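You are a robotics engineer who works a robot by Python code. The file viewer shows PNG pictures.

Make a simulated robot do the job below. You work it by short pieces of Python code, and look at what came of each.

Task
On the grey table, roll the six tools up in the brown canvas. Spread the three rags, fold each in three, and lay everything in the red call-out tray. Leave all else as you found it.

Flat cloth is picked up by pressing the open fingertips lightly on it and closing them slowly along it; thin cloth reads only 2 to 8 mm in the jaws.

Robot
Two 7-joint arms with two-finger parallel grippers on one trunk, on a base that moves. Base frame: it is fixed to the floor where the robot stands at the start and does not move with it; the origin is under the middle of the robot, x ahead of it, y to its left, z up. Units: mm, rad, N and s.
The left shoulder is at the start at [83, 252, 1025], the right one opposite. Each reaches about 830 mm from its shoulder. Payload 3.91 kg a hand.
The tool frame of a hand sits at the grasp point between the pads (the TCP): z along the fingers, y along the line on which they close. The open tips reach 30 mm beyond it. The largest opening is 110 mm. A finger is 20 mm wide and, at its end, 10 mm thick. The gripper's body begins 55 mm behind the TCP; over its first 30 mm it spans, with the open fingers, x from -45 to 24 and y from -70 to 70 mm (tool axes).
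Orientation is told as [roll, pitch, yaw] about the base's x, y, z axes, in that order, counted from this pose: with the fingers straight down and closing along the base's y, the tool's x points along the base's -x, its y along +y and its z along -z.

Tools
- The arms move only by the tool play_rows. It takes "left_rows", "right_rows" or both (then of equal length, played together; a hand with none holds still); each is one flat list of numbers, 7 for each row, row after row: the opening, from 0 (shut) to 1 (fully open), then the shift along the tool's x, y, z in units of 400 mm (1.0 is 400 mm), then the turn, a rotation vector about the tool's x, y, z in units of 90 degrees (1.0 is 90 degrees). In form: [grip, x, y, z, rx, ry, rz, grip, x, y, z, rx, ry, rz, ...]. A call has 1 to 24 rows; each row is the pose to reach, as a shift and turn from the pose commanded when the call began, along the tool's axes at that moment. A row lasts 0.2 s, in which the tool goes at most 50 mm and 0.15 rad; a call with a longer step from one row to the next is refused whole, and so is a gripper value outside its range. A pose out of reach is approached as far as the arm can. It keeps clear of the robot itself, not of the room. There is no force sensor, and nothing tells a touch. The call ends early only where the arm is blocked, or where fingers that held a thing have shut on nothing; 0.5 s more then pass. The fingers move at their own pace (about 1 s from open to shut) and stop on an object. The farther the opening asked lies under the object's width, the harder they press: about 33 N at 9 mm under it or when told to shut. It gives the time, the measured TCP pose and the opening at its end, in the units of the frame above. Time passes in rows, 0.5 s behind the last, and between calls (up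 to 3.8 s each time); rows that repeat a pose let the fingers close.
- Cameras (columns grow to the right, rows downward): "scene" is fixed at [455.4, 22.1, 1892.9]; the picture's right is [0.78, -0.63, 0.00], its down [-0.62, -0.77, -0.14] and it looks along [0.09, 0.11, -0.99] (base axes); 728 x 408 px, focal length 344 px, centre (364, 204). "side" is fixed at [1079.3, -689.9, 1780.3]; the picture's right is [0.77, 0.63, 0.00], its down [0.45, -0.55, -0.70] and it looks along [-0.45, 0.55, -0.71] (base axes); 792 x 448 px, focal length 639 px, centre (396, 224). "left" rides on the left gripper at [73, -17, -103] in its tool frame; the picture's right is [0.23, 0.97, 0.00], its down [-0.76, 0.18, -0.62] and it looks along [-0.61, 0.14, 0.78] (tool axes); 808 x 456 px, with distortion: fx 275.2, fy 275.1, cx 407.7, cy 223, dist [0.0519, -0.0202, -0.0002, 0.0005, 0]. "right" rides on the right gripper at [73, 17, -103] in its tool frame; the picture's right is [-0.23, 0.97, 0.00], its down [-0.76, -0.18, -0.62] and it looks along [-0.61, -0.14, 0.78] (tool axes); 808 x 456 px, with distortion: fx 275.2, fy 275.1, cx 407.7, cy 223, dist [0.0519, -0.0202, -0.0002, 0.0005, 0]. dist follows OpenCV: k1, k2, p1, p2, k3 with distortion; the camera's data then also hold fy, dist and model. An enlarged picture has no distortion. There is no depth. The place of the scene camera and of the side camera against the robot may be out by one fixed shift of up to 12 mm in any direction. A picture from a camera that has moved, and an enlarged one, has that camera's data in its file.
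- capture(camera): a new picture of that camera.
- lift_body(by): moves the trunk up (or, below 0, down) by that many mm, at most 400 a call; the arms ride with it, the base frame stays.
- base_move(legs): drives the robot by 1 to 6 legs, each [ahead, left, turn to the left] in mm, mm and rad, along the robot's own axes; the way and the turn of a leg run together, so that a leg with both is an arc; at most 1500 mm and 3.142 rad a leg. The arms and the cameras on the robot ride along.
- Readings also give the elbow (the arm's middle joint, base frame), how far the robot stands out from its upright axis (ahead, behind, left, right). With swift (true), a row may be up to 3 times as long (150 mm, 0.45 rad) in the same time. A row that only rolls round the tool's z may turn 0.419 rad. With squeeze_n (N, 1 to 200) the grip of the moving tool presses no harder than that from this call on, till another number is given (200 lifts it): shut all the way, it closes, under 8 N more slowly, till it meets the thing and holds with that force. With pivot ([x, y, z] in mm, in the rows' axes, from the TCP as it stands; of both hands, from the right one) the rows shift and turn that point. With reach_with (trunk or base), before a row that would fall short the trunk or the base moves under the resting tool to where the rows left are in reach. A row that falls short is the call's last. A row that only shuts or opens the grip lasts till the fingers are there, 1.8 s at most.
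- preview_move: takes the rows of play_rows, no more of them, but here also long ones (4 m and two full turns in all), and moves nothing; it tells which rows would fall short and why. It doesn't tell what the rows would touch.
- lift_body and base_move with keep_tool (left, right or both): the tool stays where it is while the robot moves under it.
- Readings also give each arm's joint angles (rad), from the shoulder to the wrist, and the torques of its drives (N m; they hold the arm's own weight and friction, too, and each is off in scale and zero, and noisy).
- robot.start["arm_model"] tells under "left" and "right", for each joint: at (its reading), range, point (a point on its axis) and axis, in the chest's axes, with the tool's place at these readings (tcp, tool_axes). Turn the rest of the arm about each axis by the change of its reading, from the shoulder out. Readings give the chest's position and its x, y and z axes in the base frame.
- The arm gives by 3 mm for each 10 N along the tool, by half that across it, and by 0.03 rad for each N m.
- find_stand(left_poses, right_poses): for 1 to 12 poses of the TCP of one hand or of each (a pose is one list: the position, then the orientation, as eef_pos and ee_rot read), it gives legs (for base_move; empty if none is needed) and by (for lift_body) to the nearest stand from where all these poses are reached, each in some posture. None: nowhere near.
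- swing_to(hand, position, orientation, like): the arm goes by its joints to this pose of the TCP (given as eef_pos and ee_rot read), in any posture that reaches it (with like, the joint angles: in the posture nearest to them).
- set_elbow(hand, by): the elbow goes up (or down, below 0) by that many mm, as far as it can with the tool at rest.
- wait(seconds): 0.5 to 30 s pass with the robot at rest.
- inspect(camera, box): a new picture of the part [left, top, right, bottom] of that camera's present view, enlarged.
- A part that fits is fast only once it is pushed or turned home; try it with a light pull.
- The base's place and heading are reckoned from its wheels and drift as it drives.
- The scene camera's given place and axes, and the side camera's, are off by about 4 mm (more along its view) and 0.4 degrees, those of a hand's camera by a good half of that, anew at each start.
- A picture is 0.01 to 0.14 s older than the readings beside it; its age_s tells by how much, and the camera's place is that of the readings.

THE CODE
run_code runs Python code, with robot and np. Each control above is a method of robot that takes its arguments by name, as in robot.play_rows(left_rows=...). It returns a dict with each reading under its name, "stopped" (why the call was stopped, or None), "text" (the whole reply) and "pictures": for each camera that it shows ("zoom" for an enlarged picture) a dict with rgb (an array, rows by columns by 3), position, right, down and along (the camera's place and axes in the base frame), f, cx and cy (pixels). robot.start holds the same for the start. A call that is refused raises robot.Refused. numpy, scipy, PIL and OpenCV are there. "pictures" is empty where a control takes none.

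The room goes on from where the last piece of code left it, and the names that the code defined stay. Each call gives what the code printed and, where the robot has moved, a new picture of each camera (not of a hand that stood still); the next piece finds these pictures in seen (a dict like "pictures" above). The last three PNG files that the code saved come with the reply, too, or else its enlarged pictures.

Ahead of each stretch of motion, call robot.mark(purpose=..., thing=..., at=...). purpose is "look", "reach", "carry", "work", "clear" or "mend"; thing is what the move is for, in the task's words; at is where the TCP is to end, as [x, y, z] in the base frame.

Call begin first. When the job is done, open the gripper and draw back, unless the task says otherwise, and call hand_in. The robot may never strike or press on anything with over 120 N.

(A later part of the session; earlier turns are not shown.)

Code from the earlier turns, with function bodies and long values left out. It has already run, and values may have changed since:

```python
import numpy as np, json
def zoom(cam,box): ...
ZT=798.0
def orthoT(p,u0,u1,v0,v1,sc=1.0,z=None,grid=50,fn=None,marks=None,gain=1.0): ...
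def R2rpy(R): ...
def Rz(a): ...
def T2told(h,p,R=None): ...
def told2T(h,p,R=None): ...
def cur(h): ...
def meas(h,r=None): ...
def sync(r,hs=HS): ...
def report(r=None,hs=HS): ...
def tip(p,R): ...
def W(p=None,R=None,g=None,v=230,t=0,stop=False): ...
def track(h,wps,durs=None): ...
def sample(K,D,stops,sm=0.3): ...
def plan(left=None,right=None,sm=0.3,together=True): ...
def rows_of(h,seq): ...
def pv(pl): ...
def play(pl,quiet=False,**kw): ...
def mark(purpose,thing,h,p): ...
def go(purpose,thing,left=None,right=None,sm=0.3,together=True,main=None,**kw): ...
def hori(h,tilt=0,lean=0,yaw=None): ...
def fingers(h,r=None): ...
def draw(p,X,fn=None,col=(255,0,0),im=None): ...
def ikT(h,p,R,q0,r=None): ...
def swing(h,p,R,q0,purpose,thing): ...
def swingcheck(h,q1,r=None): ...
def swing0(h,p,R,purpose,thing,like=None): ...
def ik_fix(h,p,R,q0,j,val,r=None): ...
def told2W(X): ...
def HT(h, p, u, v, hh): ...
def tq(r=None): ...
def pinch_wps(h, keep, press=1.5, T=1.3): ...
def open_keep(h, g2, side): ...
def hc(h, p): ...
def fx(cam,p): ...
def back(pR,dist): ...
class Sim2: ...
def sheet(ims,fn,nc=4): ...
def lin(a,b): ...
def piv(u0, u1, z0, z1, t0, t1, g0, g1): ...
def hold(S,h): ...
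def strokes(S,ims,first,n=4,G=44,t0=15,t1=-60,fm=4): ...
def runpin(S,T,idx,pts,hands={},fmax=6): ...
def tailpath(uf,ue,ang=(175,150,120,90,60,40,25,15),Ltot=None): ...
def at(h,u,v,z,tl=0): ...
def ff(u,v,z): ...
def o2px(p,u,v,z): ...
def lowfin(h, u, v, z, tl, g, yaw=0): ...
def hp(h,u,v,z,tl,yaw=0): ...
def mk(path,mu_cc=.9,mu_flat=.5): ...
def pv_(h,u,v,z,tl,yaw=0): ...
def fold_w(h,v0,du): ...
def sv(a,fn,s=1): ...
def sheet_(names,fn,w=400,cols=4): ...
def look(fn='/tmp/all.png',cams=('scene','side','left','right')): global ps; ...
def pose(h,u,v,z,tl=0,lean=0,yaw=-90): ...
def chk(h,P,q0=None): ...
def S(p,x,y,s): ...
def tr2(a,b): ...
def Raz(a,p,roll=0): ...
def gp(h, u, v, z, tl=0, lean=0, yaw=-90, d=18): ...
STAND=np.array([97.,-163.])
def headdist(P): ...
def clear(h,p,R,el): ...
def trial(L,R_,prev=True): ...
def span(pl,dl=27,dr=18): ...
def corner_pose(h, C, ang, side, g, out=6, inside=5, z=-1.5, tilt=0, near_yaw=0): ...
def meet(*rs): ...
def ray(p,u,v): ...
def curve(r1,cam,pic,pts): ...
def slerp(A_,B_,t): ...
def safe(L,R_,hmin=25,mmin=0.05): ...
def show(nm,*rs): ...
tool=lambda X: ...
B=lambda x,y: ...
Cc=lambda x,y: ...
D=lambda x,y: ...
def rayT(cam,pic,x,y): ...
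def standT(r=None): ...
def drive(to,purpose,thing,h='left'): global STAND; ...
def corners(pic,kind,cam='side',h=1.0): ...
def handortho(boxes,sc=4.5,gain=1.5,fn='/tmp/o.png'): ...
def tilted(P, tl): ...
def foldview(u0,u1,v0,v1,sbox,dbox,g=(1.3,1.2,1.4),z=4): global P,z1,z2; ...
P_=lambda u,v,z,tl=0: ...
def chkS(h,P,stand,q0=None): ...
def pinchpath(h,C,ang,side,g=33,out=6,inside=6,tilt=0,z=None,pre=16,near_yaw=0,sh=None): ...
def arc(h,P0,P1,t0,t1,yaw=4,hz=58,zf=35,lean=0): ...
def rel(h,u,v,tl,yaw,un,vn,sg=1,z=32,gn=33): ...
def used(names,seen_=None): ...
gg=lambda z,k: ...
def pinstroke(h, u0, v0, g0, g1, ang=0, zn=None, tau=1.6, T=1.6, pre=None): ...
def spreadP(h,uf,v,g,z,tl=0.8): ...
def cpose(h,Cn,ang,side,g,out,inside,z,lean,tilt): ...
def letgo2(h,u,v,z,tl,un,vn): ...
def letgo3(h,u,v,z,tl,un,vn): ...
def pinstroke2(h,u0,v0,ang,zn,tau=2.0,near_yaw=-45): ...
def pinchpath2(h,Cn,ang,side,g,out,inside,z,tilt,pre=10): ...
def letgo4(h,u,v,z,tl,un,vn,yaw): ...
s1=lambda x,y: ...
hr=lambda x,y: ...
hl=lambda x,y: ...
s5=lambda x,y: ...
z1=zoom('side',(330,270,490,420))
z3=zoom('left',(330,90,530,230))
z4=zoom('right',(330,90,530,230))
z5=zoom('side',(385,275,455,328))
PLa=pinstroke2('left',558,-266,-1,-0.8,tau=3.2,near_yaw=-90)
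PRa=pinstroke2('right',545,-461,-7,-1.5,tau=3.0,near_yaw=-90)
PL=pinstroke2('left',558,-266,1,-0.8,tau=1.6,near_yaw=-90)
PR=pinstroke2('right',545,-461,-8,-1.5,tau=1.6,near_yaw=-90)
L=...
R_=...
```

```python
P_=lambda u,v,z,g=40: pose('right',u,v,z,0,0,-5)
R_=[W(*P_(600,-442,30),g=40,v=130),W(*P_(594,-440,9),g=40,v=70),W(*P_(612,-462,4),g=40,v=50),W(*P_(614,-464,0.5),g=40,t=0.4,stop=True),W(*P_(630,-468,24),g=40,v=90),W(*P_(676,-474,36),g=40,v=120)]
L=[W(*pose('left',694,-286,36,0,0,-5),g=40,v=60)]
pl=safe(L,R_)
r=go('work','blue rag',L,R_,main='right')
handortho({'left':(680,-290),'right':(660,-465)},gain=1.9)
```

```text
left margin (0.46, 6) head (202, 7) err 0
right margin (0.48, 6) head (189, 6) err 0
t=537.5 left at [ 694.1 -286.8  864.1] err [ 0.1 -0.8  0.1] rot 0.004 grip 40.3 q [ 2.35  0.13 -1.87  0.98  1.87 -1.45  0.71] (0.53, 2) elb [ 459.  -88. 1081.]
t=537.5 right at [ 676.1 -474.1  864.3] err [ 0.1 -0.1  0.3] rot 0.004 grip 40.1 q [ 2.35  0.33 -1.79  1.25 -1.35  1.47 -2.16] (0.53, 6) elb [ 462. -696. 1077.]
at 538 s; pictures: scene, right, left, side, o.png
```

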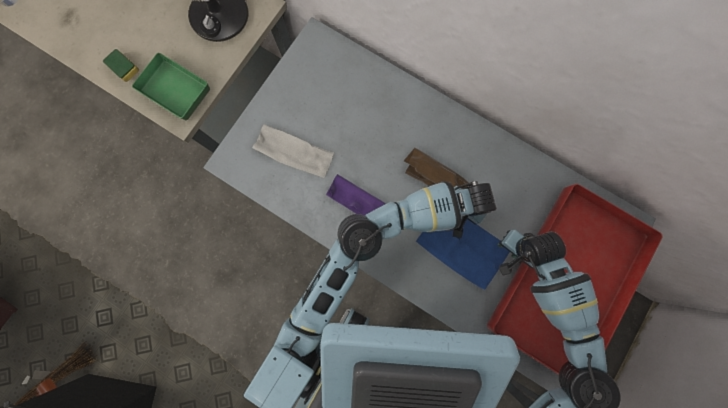

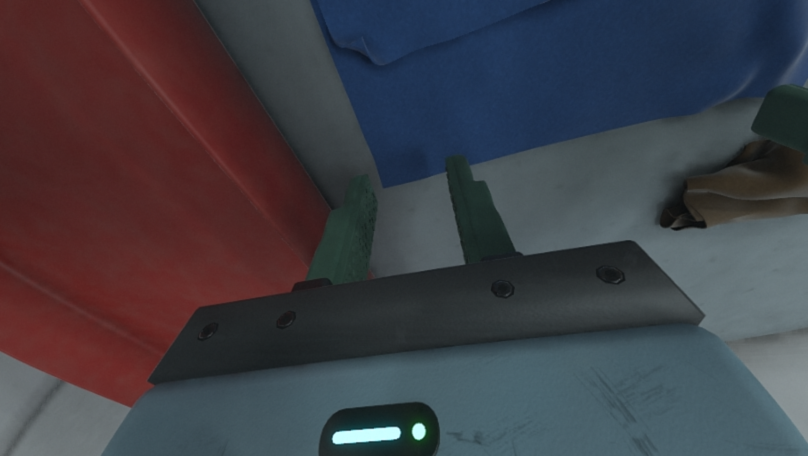

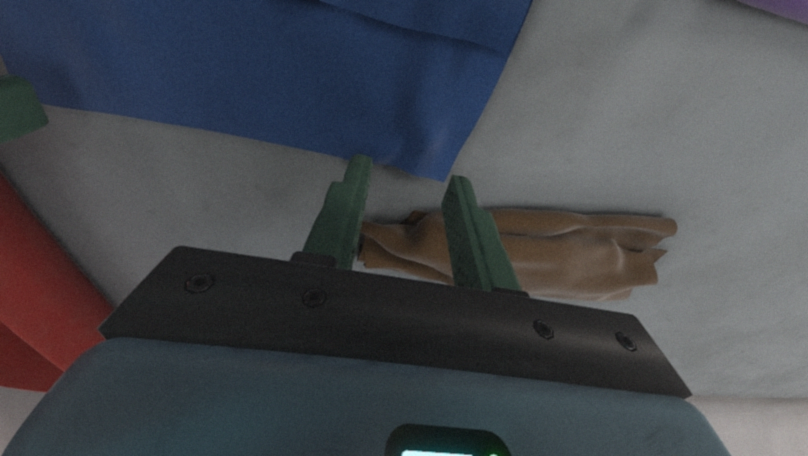

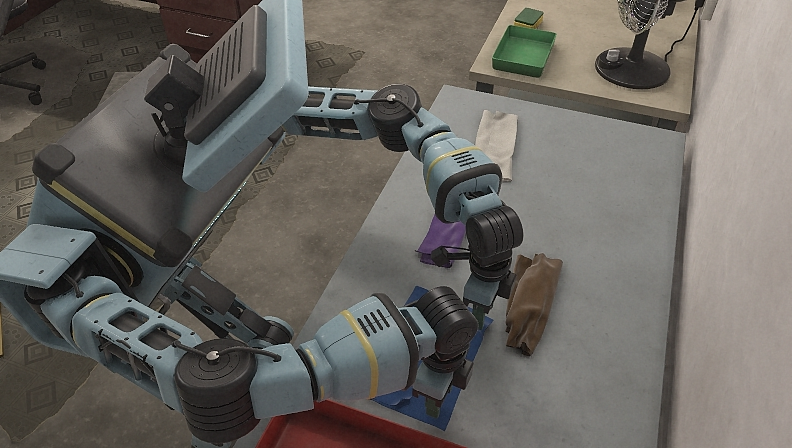

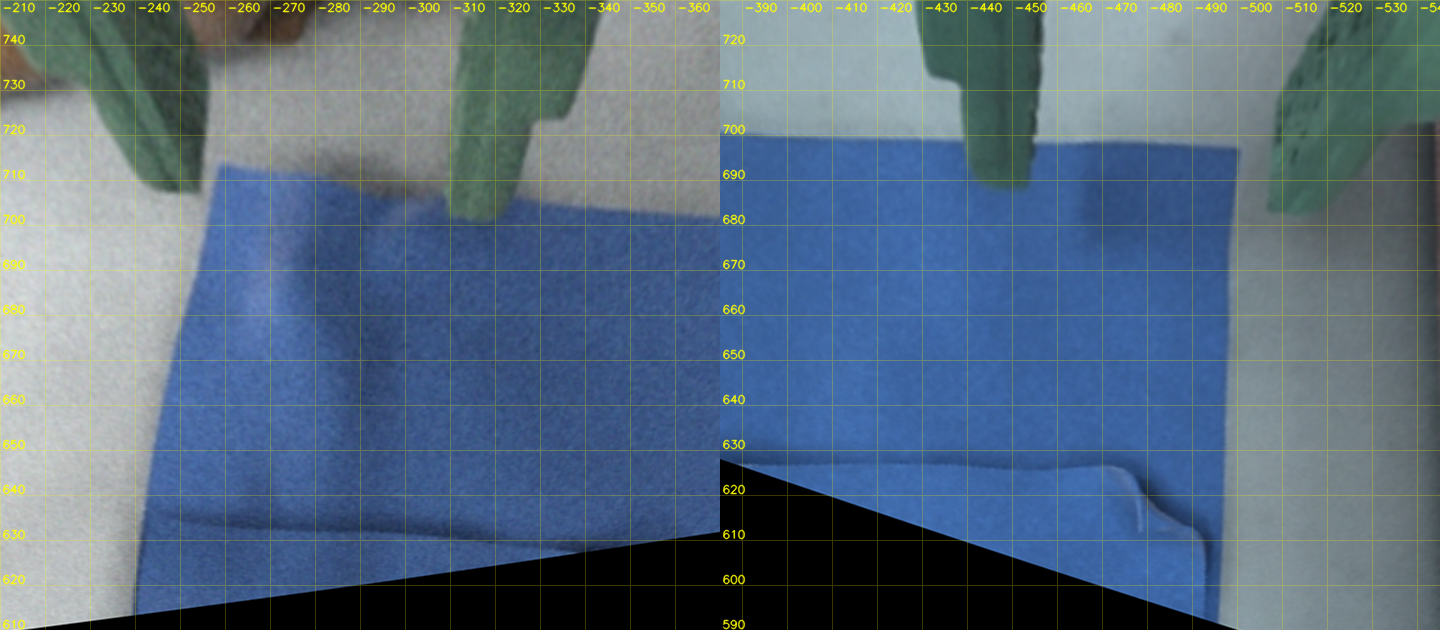

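```python
L,pL=pinchpath2('left',(712,-259),-97,-1,36,5,9,-1.8,3); R_,pR=pinchpath2('right',(697,-500),88,1,39,6,9,-2.8,2)
print(pL[0],pR[0]); safe(L,R_)
r=go('reach','blue rag',L,R_,squeeze_n=30)
foldview(470,730,-540,-200,(385,195,525,325),(300,260,520,440),g=(1.6,1.6,1.8))
```

```text
[ 698.51 -295.02  796.46] [ 689.44 -458.61  795.37]
left margin (0.45, 6) head (215, 7) err 0
right margin (0.5, 6) head (206, 7) err 0
t=541.4 left at [ 700.5 -295.1  828.7] err [0.4 0.1 2.7] rot 0.005 grip 2.3 q [ 2.26  0.05 -1.85  0.83  1.86 -1.48  0.61] (0.46, 2) elb [ 463. -114. 1052.]
t=541.4 right at [ 690.4 -458.2  826.5] err [-0.1  0.4  1.5] rot 0.004 grip 2.3 q [ 2.28  0.24 -1.82  1.09 -1.34  1.45 -2.28] (0.56, 6) elb [ 470. -665. 1054.]
at 541 s; pictures: scene, right, left, side, o.png, z1.png
```

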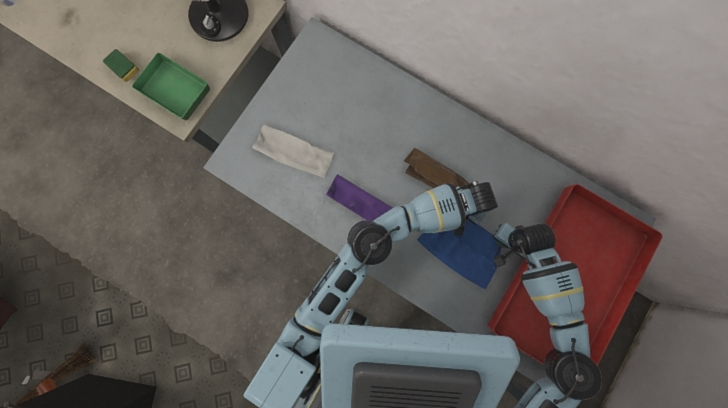

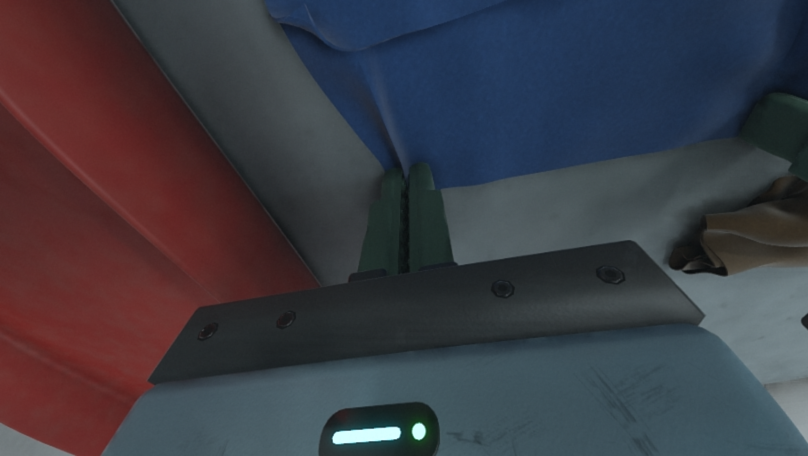

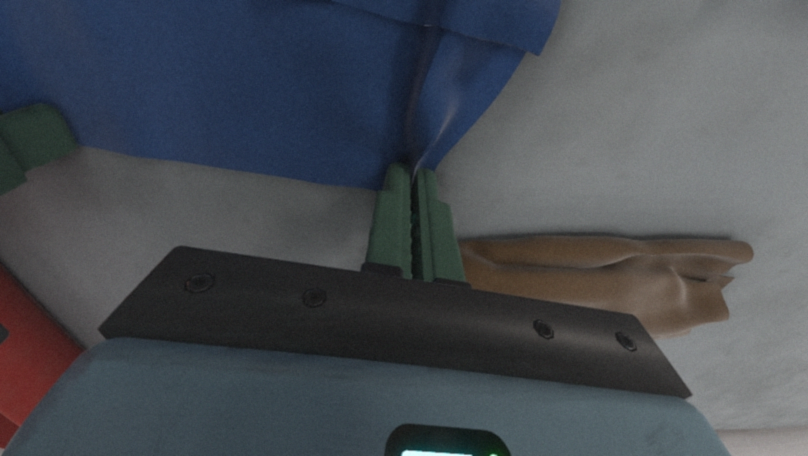

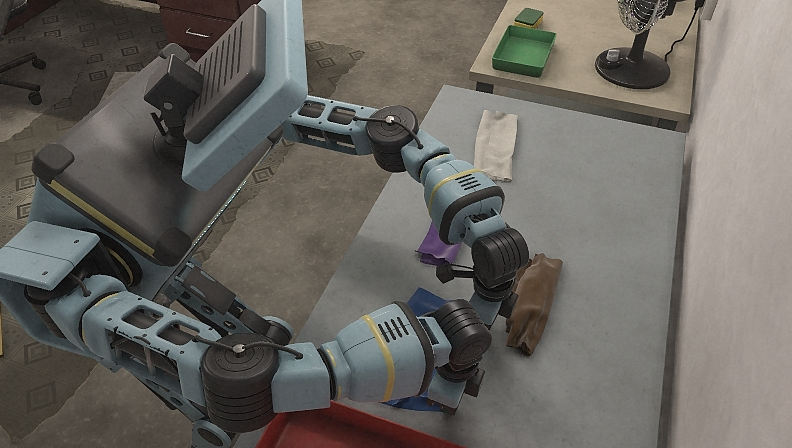

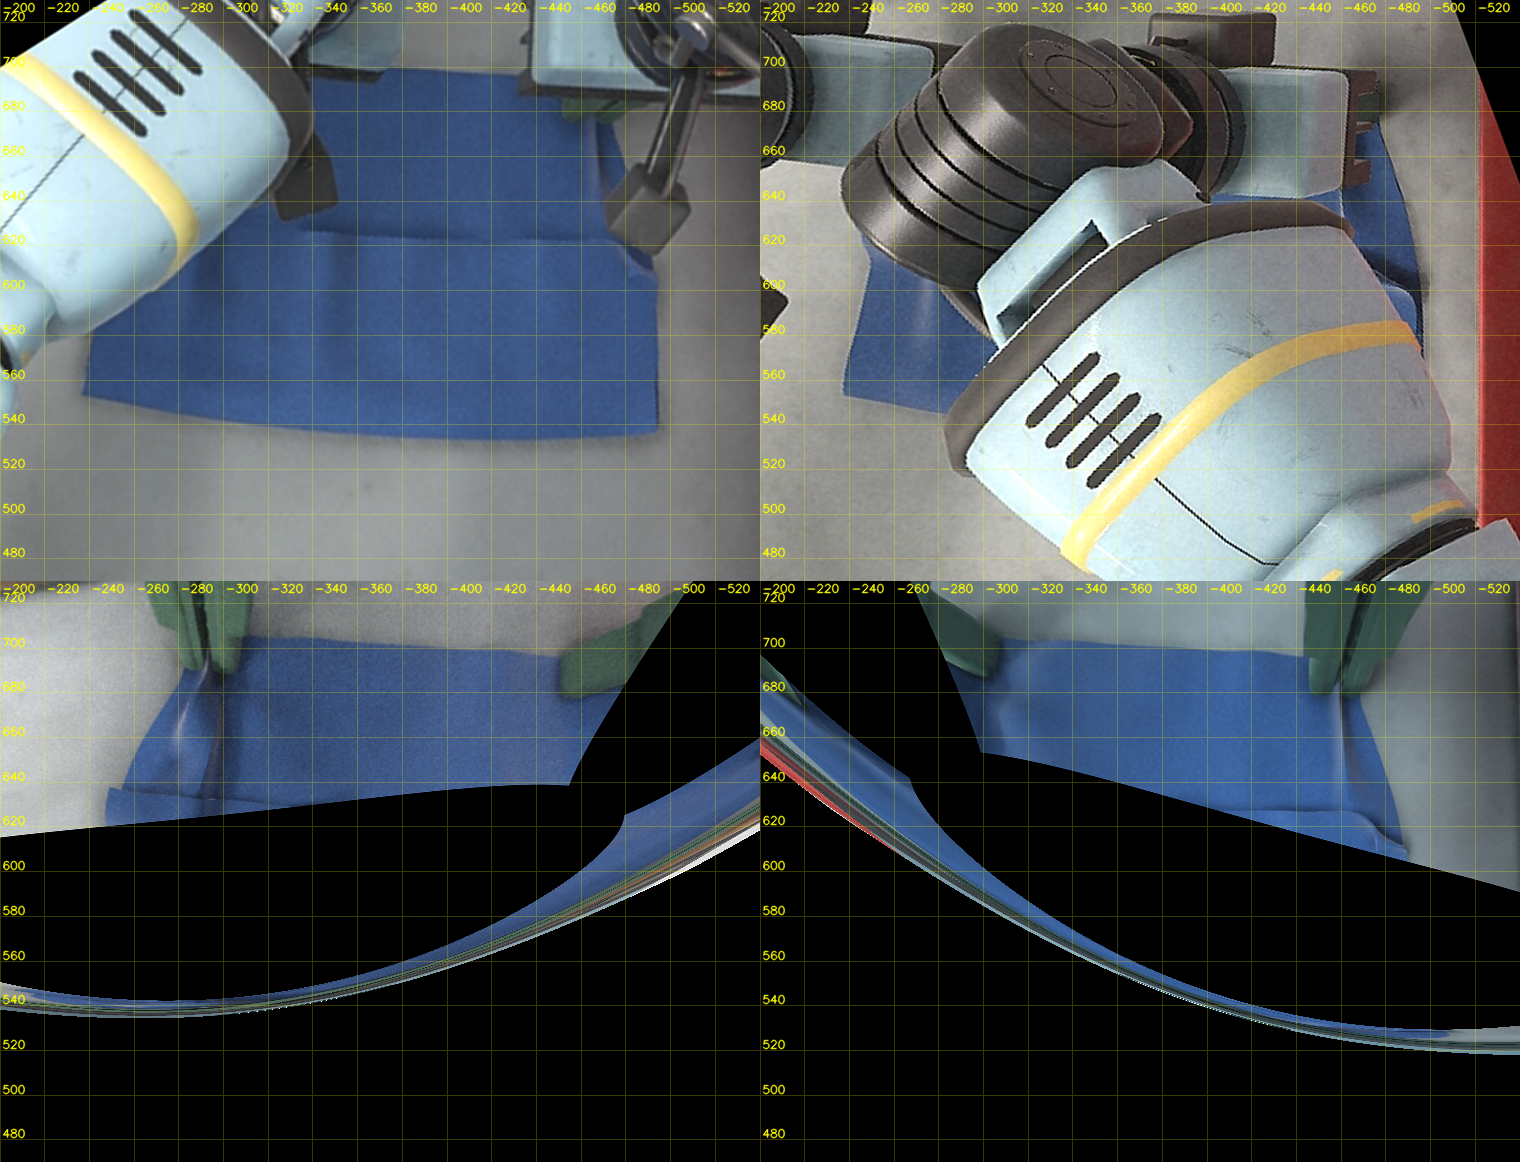

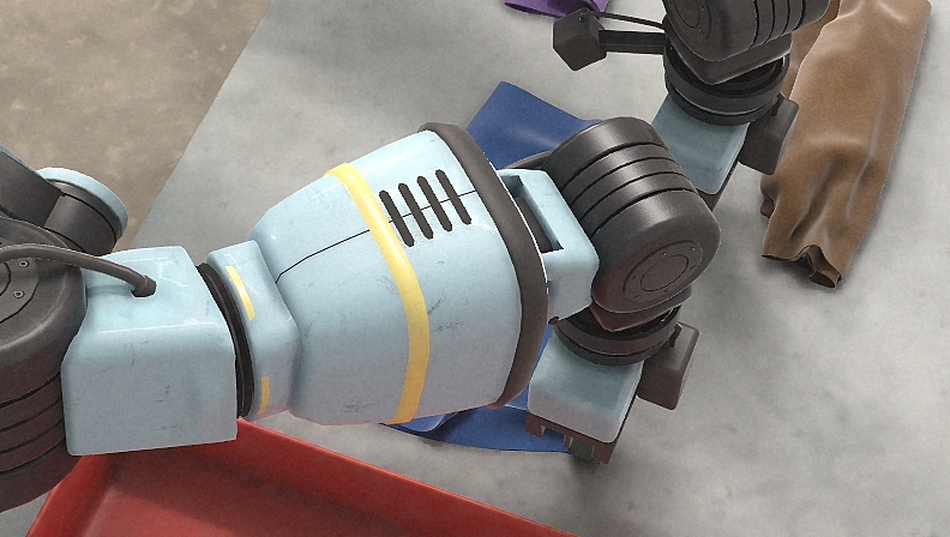

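```python
L=arc('left',(698.5,-295),(592,-286),3,-56,yaw=-4,hz=54,zf=37); R_=arc('right',(689.4,-458.6),(581,-452.5),2,-56,yaw=-4,hz=54,zf=37)
pl=safe(L,R_); print(span(pl,27,27))
r=go('work','blue rag',L,R_)
foldview(470,730,-540,-200,(385,195,525,325),(300,260,520,440),g=(1.6,1.6,1.8))
```

```text
left margin (0.3, 4) head (206, 4) err 0
right margin (0.2, 4) head (137, 5) err 0
[164. 164. 164. 164. 165. 165. 166. 166. 166. 167. 167. 167.]
t=544.4 left at [ 566.8 -286.6  852.1] err [-0.3 -0.6  0.3] rot 0.008 grip 2.3 q [ 2.51  0.32 -2.14  2.22  0.61 -1.43  2.08] (0.29, 4) elb [ 440.  -24. 1120.]
t=544.4 right at [ 556.4 -452.3  852. ] err [0.3 0.2 0.2] rot 0.003 grip 2.3 q [ 2.46  0.4  -2.09  2.31 -2.56  1.53 -0.95] (0.2, 4) elb [ 450. -722. 1100.]
at 544 s; pictures: scene, right, left, side, o.png, z1.png
```

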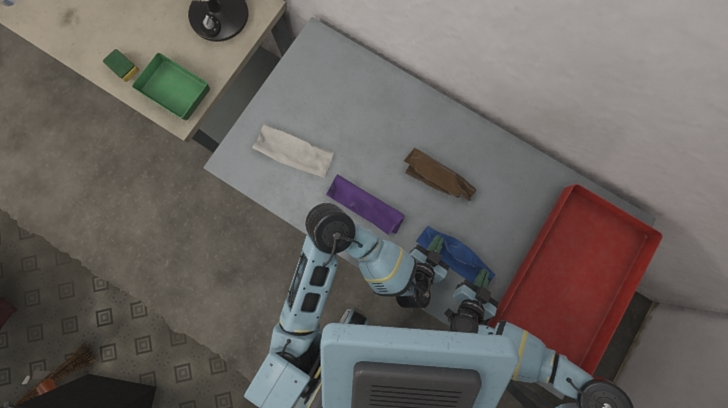

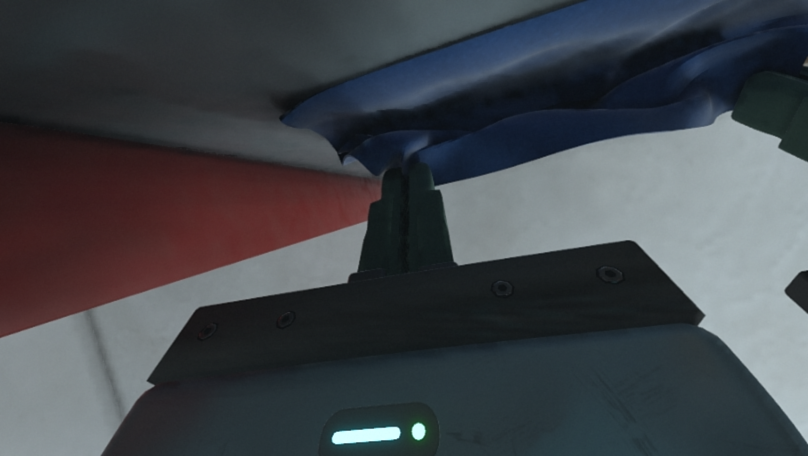

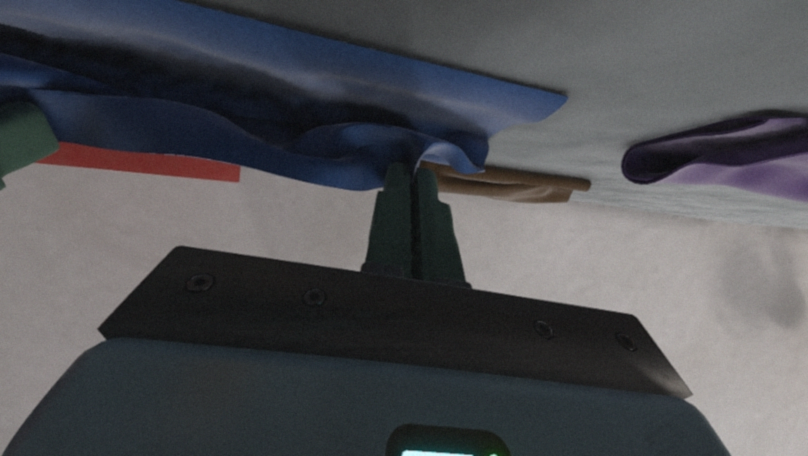

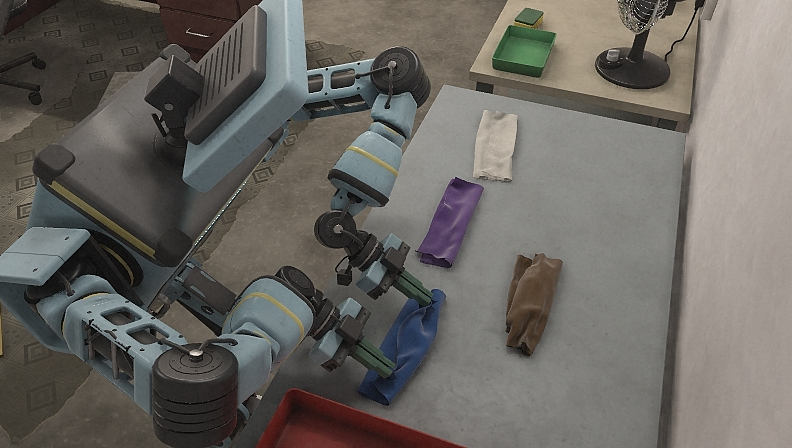

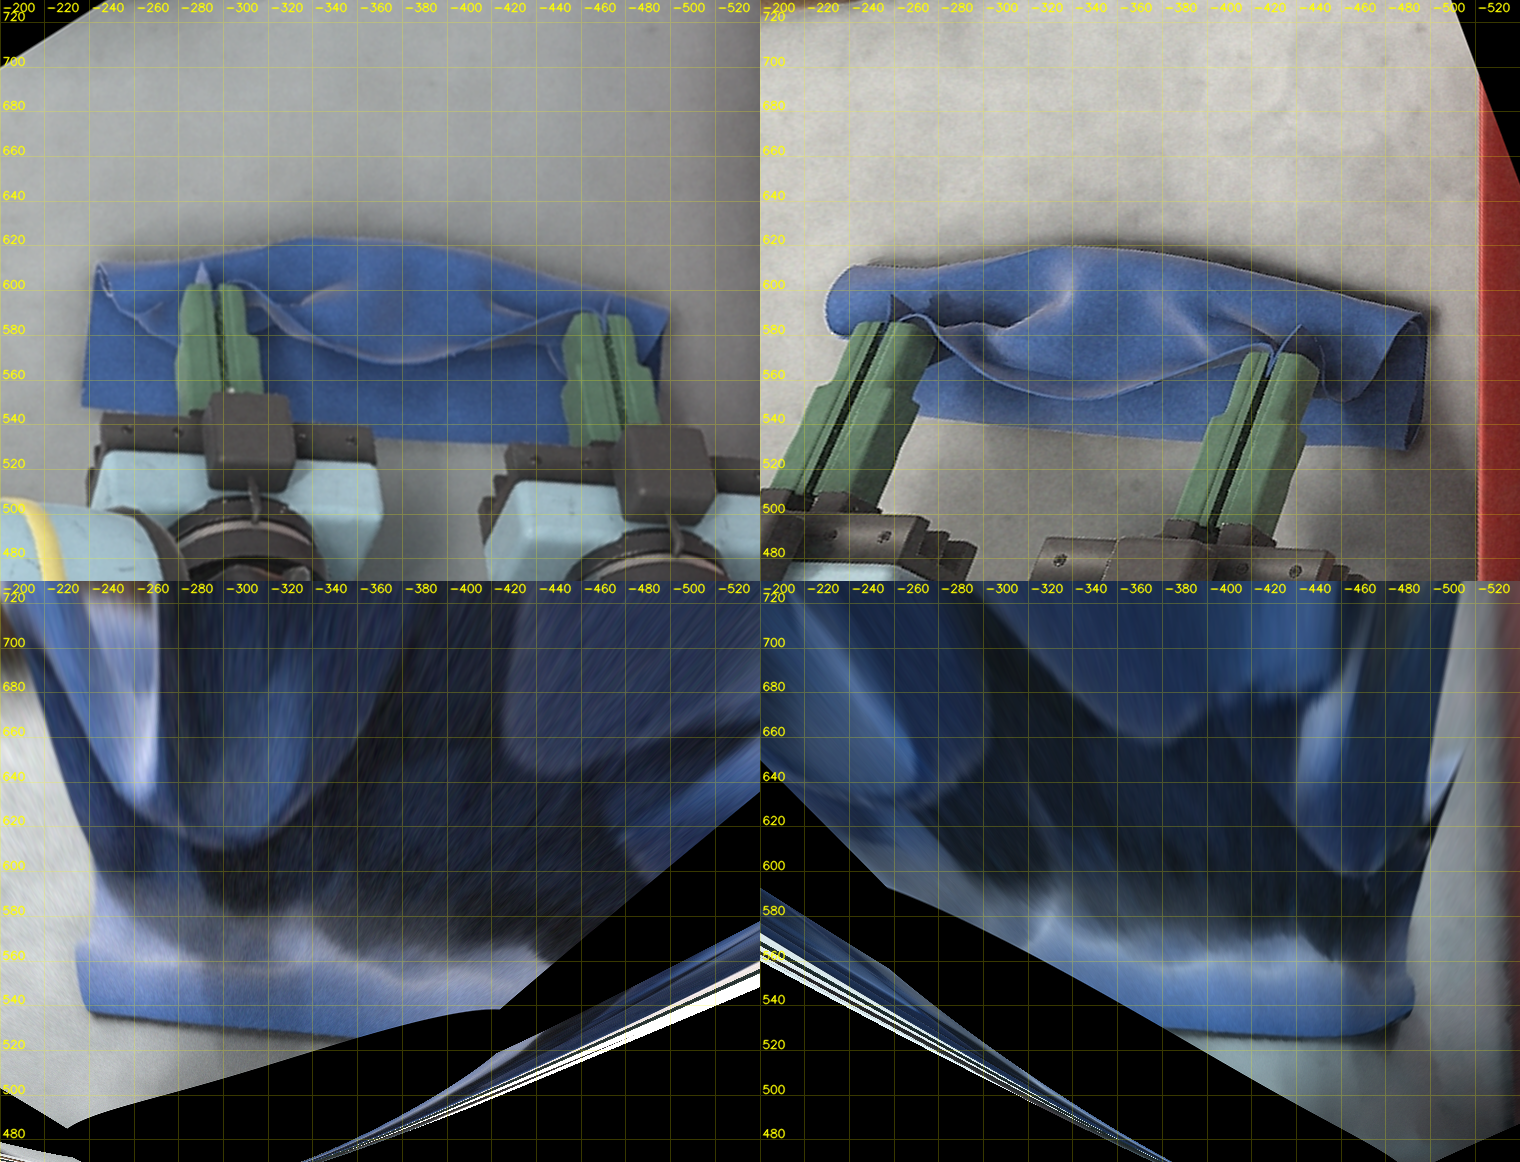

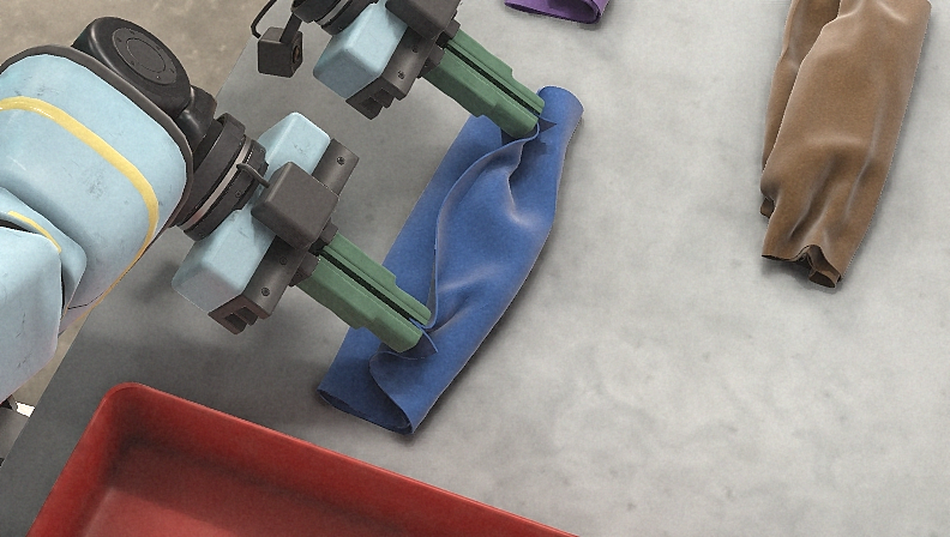

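```python
def letgo5(h,u,v,z,tl,un,vn,yaw):
    P=lambda u_,v_,z_,t_,y_=yaw: pose(h,u_,v_,z_,t_,0,y_)
    return [W(*P(u-2,v,z+1,tl+1),g=26,t=0.6),W(*P(u-18,v,z+22,tl*0.8),g=26,v=70),W(*P(un,vn,72,-8),g=26,v=130)]
L=letgo5('left',592,-286,37,-56,578,-274,-4); R_=letgo5('right',581,-452.5,37,-56,566,-458,-4)
pl=safe(L,R_)
r=go('clear','blue rag',L,R_)
foldview(470,730,-540,-200,(385,195,525,325),(300,260,520,440),g=(1.6,1.6,1.8))
```

```text
left margin (0.29, 4) head (172, 4) err 0
right margin (0.19, 4) head (109, 5) err 0
t=547.3 left at [ 573.6 -274.3  900.3] err [-0.2 -0.3  0.6] rot 0.003 grip 26.2 q [ 2.57  0.41 -1.89  1.77  1.77 -1.32  1.21] (0.4, 1) elb [ 424.    4. 1141.]
t=547.3 right at [ 562.4 -457.1  899.9] err [0.5 0.9 0.2] rot 0.002 grip 26.2 q [ 2.53  0.49 -1.81  1.86 -1.42  1.39 -1.73] (0.44, 1) elb [ 433. -747. 1124.]
at 547 s; pictures: scene, right, left, side, o.png, z1.png
```

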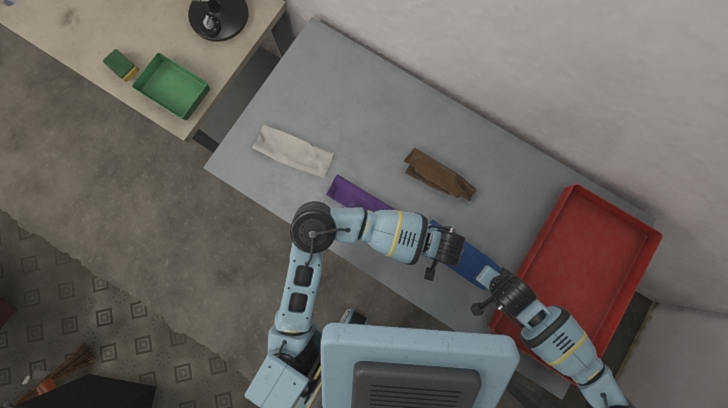

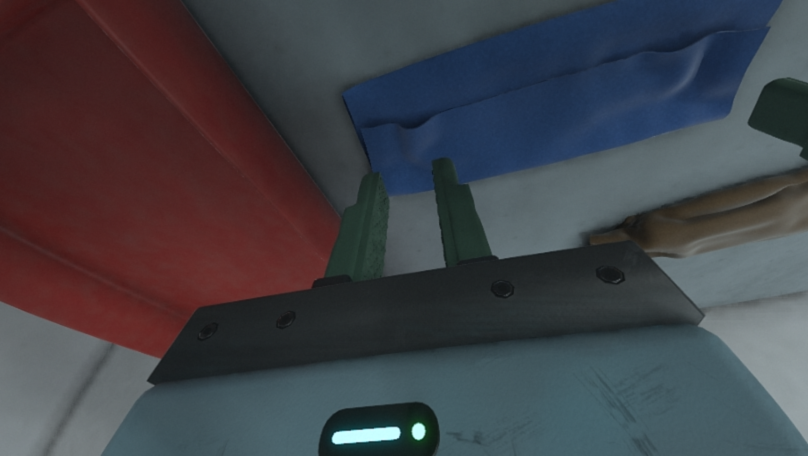

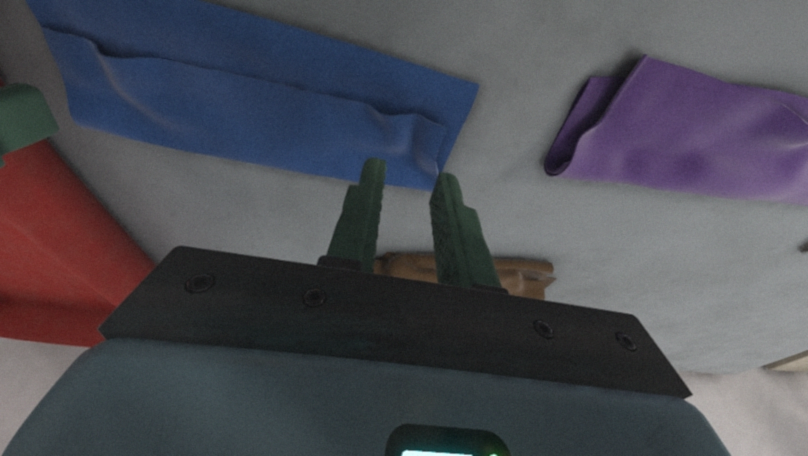

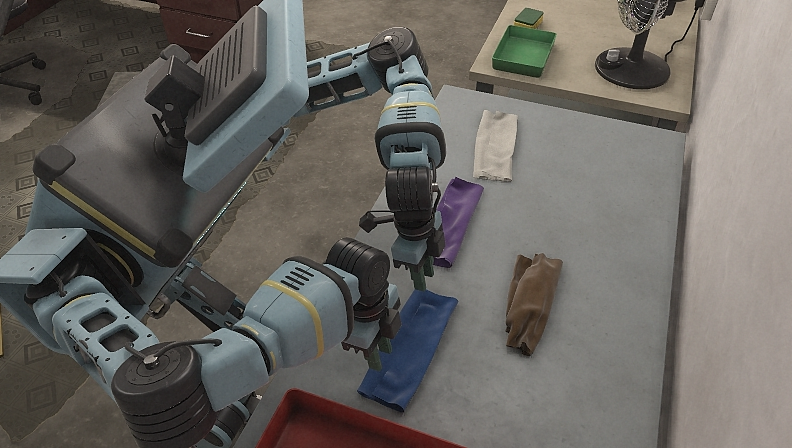

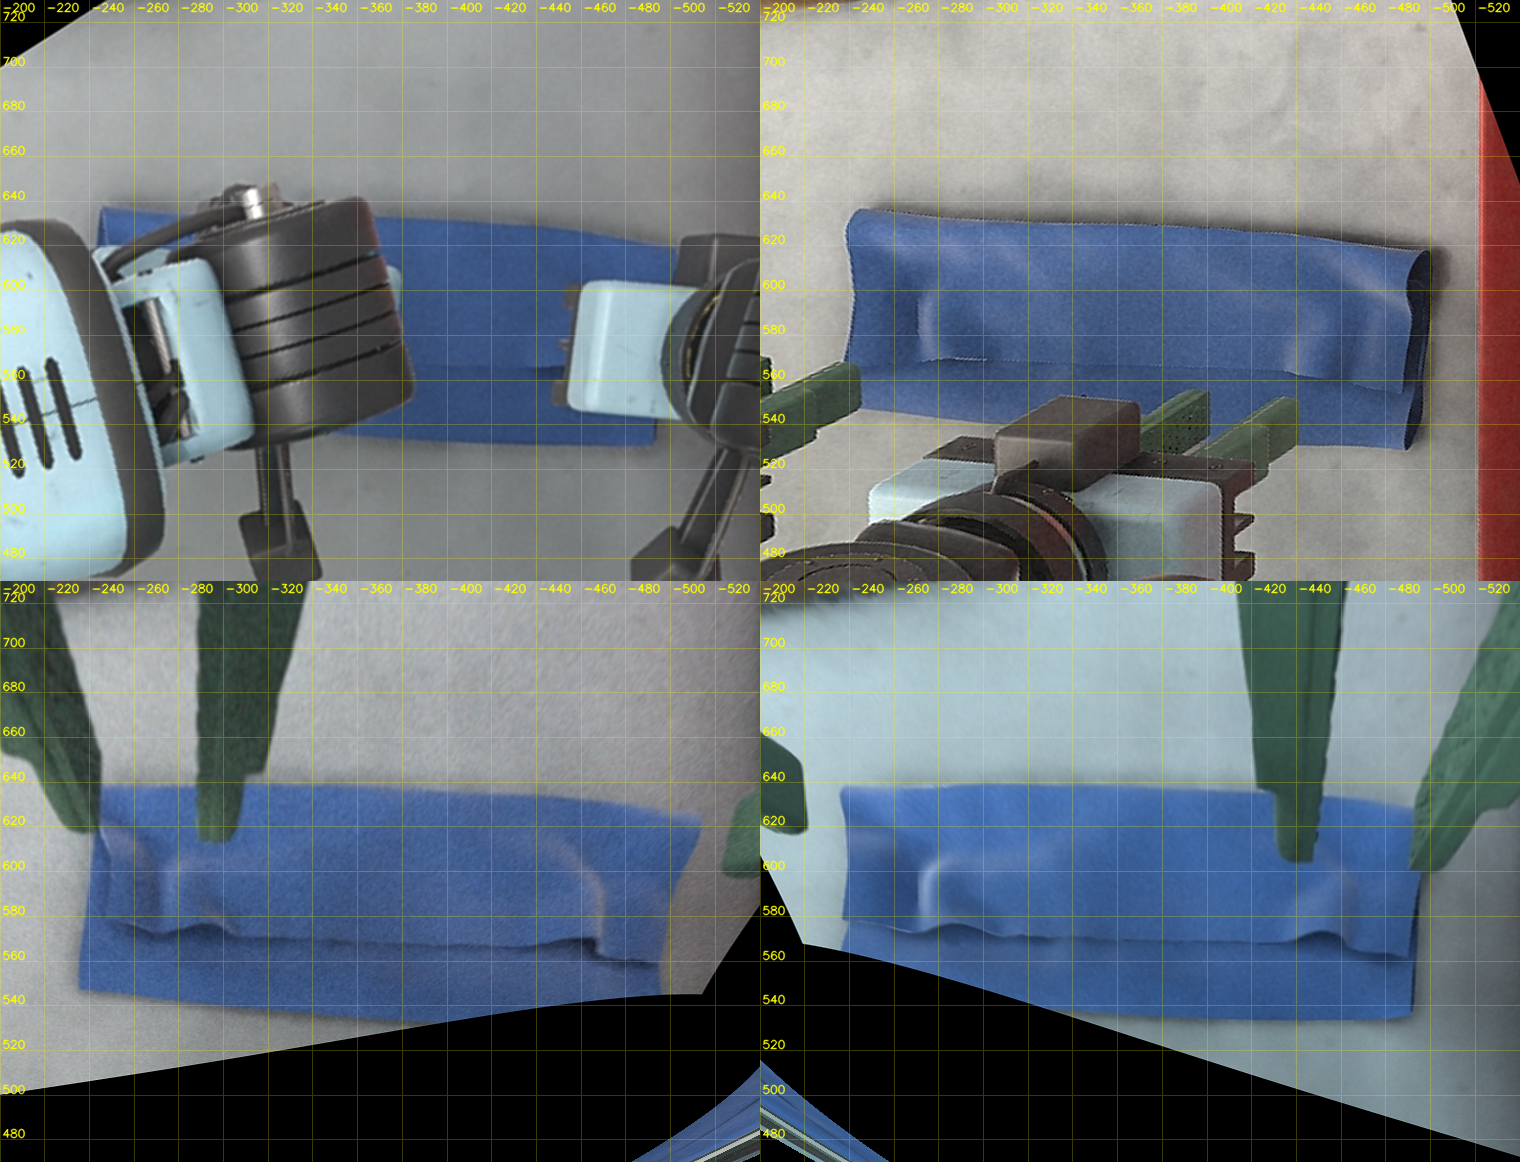

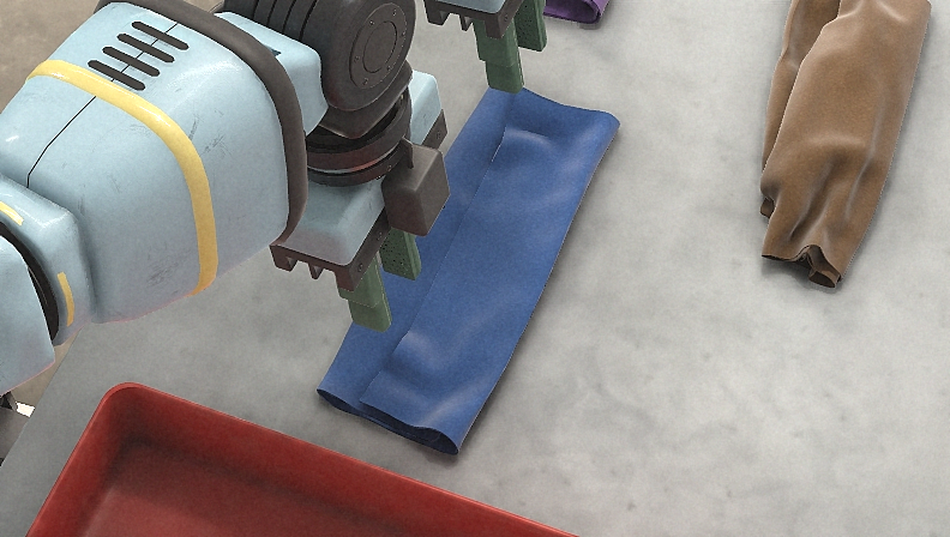

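```python
z2=zoom('scene',(470,170,690,400)); 
a_=orthoT(fx('scene',z2),400,1000,-880,-500,1.7,z=ZT+3,grid=20,gain=1.8); b_=orthoT(fx('scene',z2),400,1000,-880,-500,1.7,z=ZT+60,grid=20,gain=1.8)
sv(np.hstack([a_,b_]),'/tmp/o.png')
zr=robot.capture(camera='right')['pictures']['right']
sv(orthoT(fx('right',zr),400,1000,-880,-480,1.7,z=ZT+3,grid=20,gain=2.5),'/tmp/z1.png')
```

```text
at 547 s; pictures: o.png, z1.png
```

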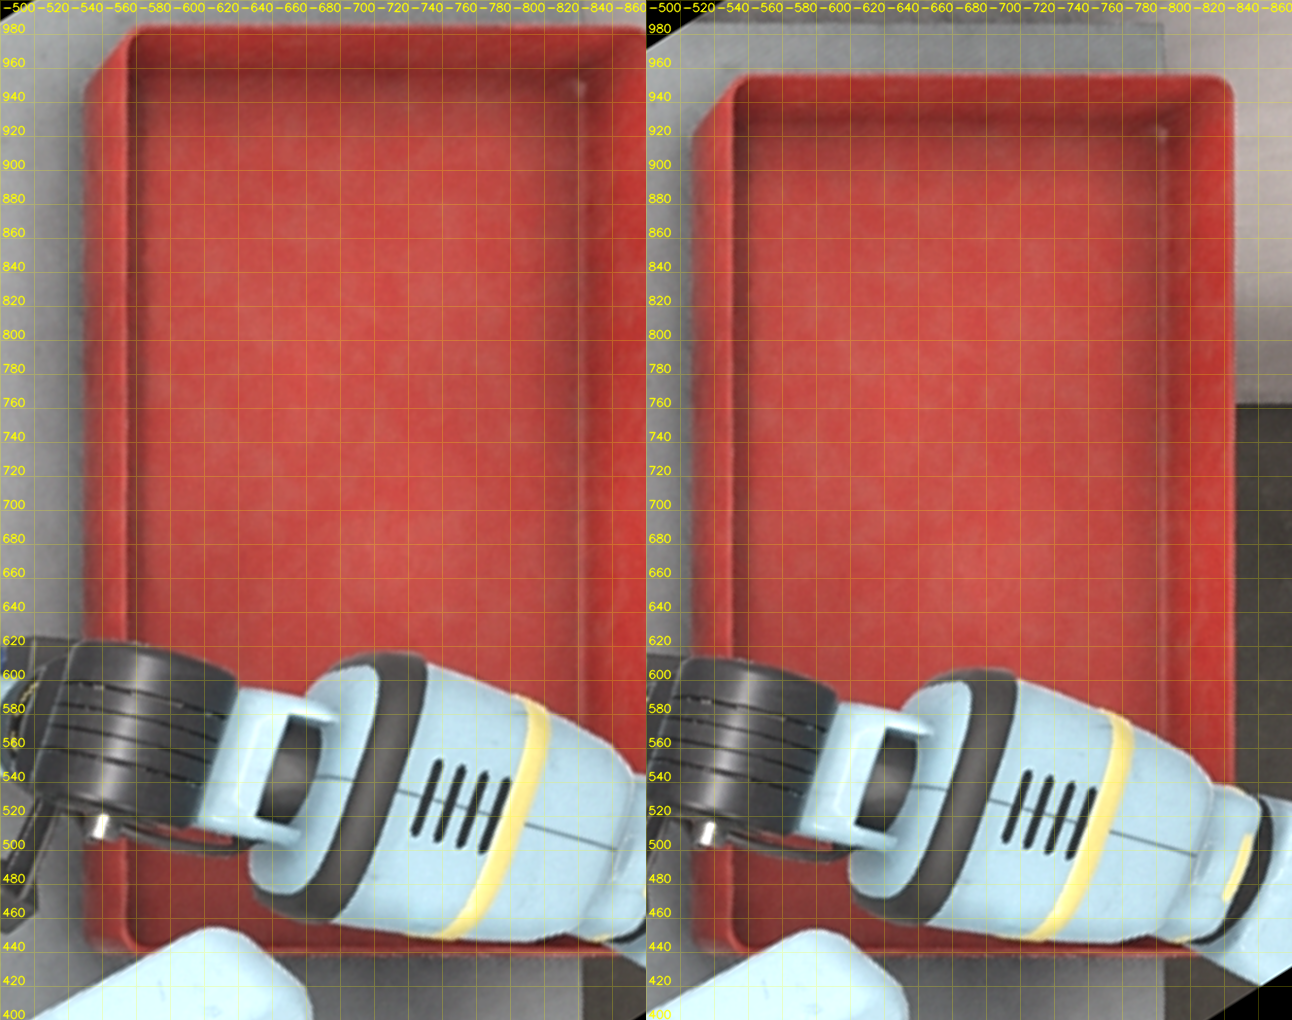

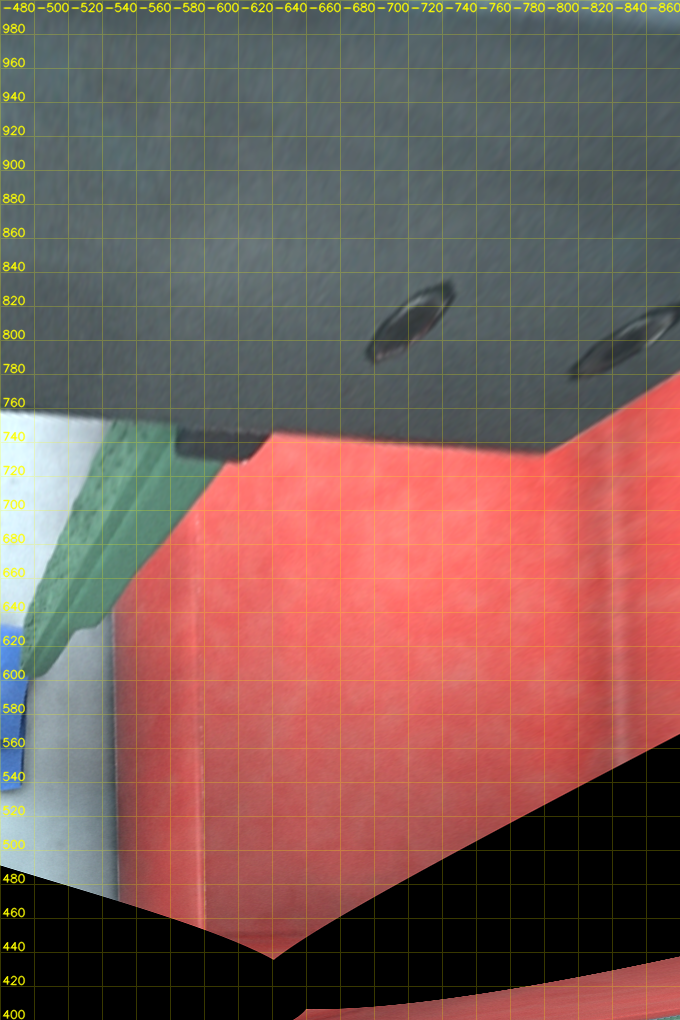

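```python
ps=robot.capture(camera='scene')['pictures']['scene']; pd=robot.capture(camera='side')['pictures']['side']
sv(ps['rgb'],'/tmp/a.png',1.6); sv(pd['rgb'],'/tmp/b.png',1.6)
```

```text
at 547 s; pictures: a.png, b.png
```

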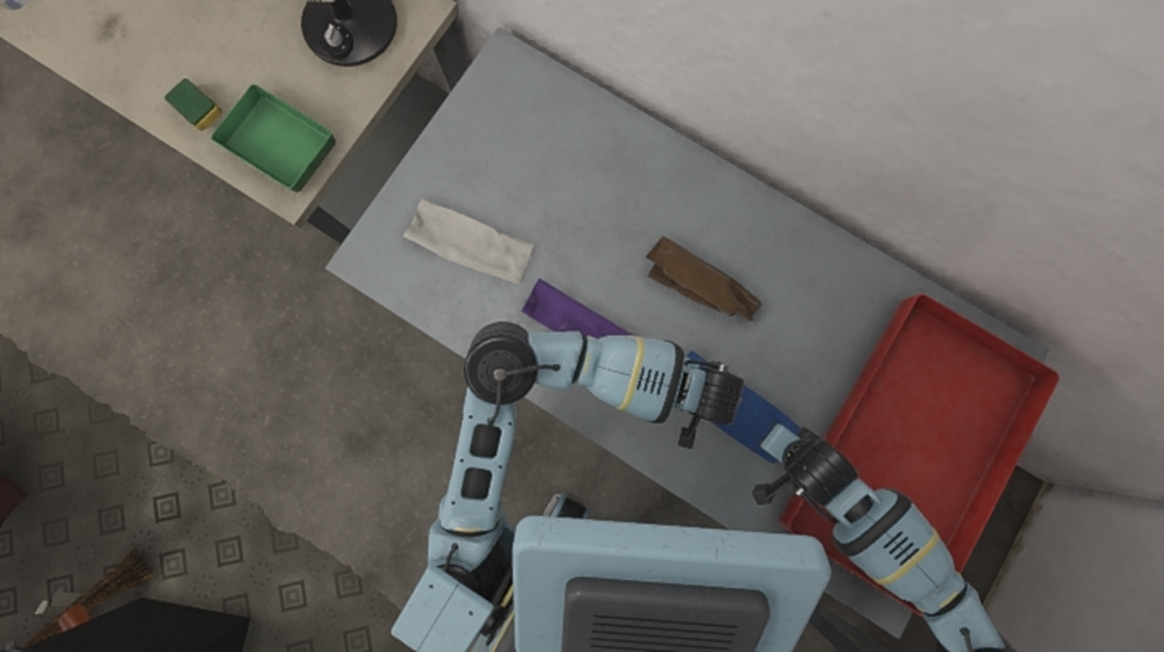

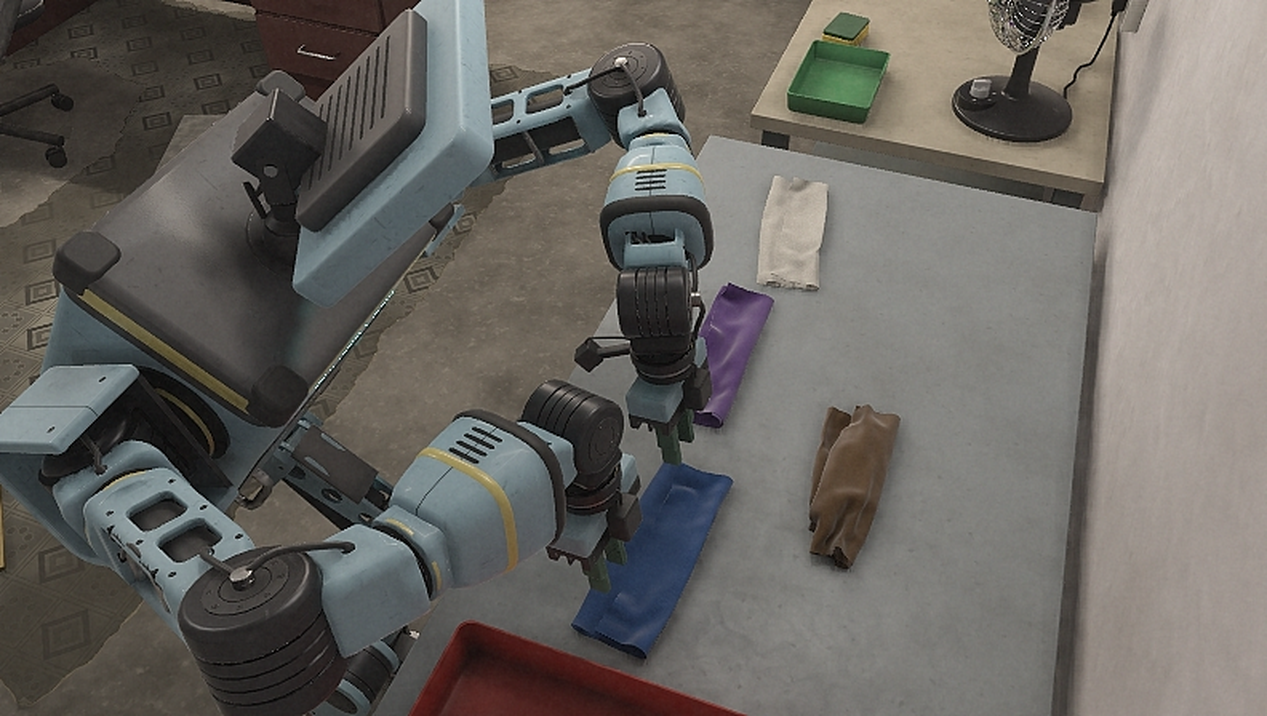

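```python
foldview(480,700,-540,-190,(385,195,525,325),(300,260,520,440))
print(cur('left'),cur('right'),STAND)
report()
```

```text
(array([ 573.82, -274.  ,  899.71]), array([[-0.99,  0.07,  0.14],
       [ 0.07,  1.  ,  0.  ],
       [-0.14,  0.01, -0.99]]), 26.0) (array([ 561.82, -458.  ,  899.71]), array([[-0.99,  0.07,  0.14],
       [ 0.07,  1.  ,  0.  ],
       [-0.14,  0.01, -0.99]]), 26.0) [  47.4  -360.58]
t=547.3 left at [ 573.6 -274.3  900.3] err [-0.2 -0.3  0.6] rot 0.003 grip 26.2 q [ 2.57  0.41 -1.89  1.77  1.77 -1.32  1.21] (0.4, 1) elb [ 424.    4. 1141.]
t=547.3 right at [ 562.4 -457.1  899.9] err [0.5 0.9 0.2] rot 0.002 grip 26.2 q [ 2.53  0.49 -1.81  1.86 -1.42  1.39 -1.73] (0.44, 1) elb [ 433. -747. 1124.]
at 547 s; pictures: o.png, z1.png
```

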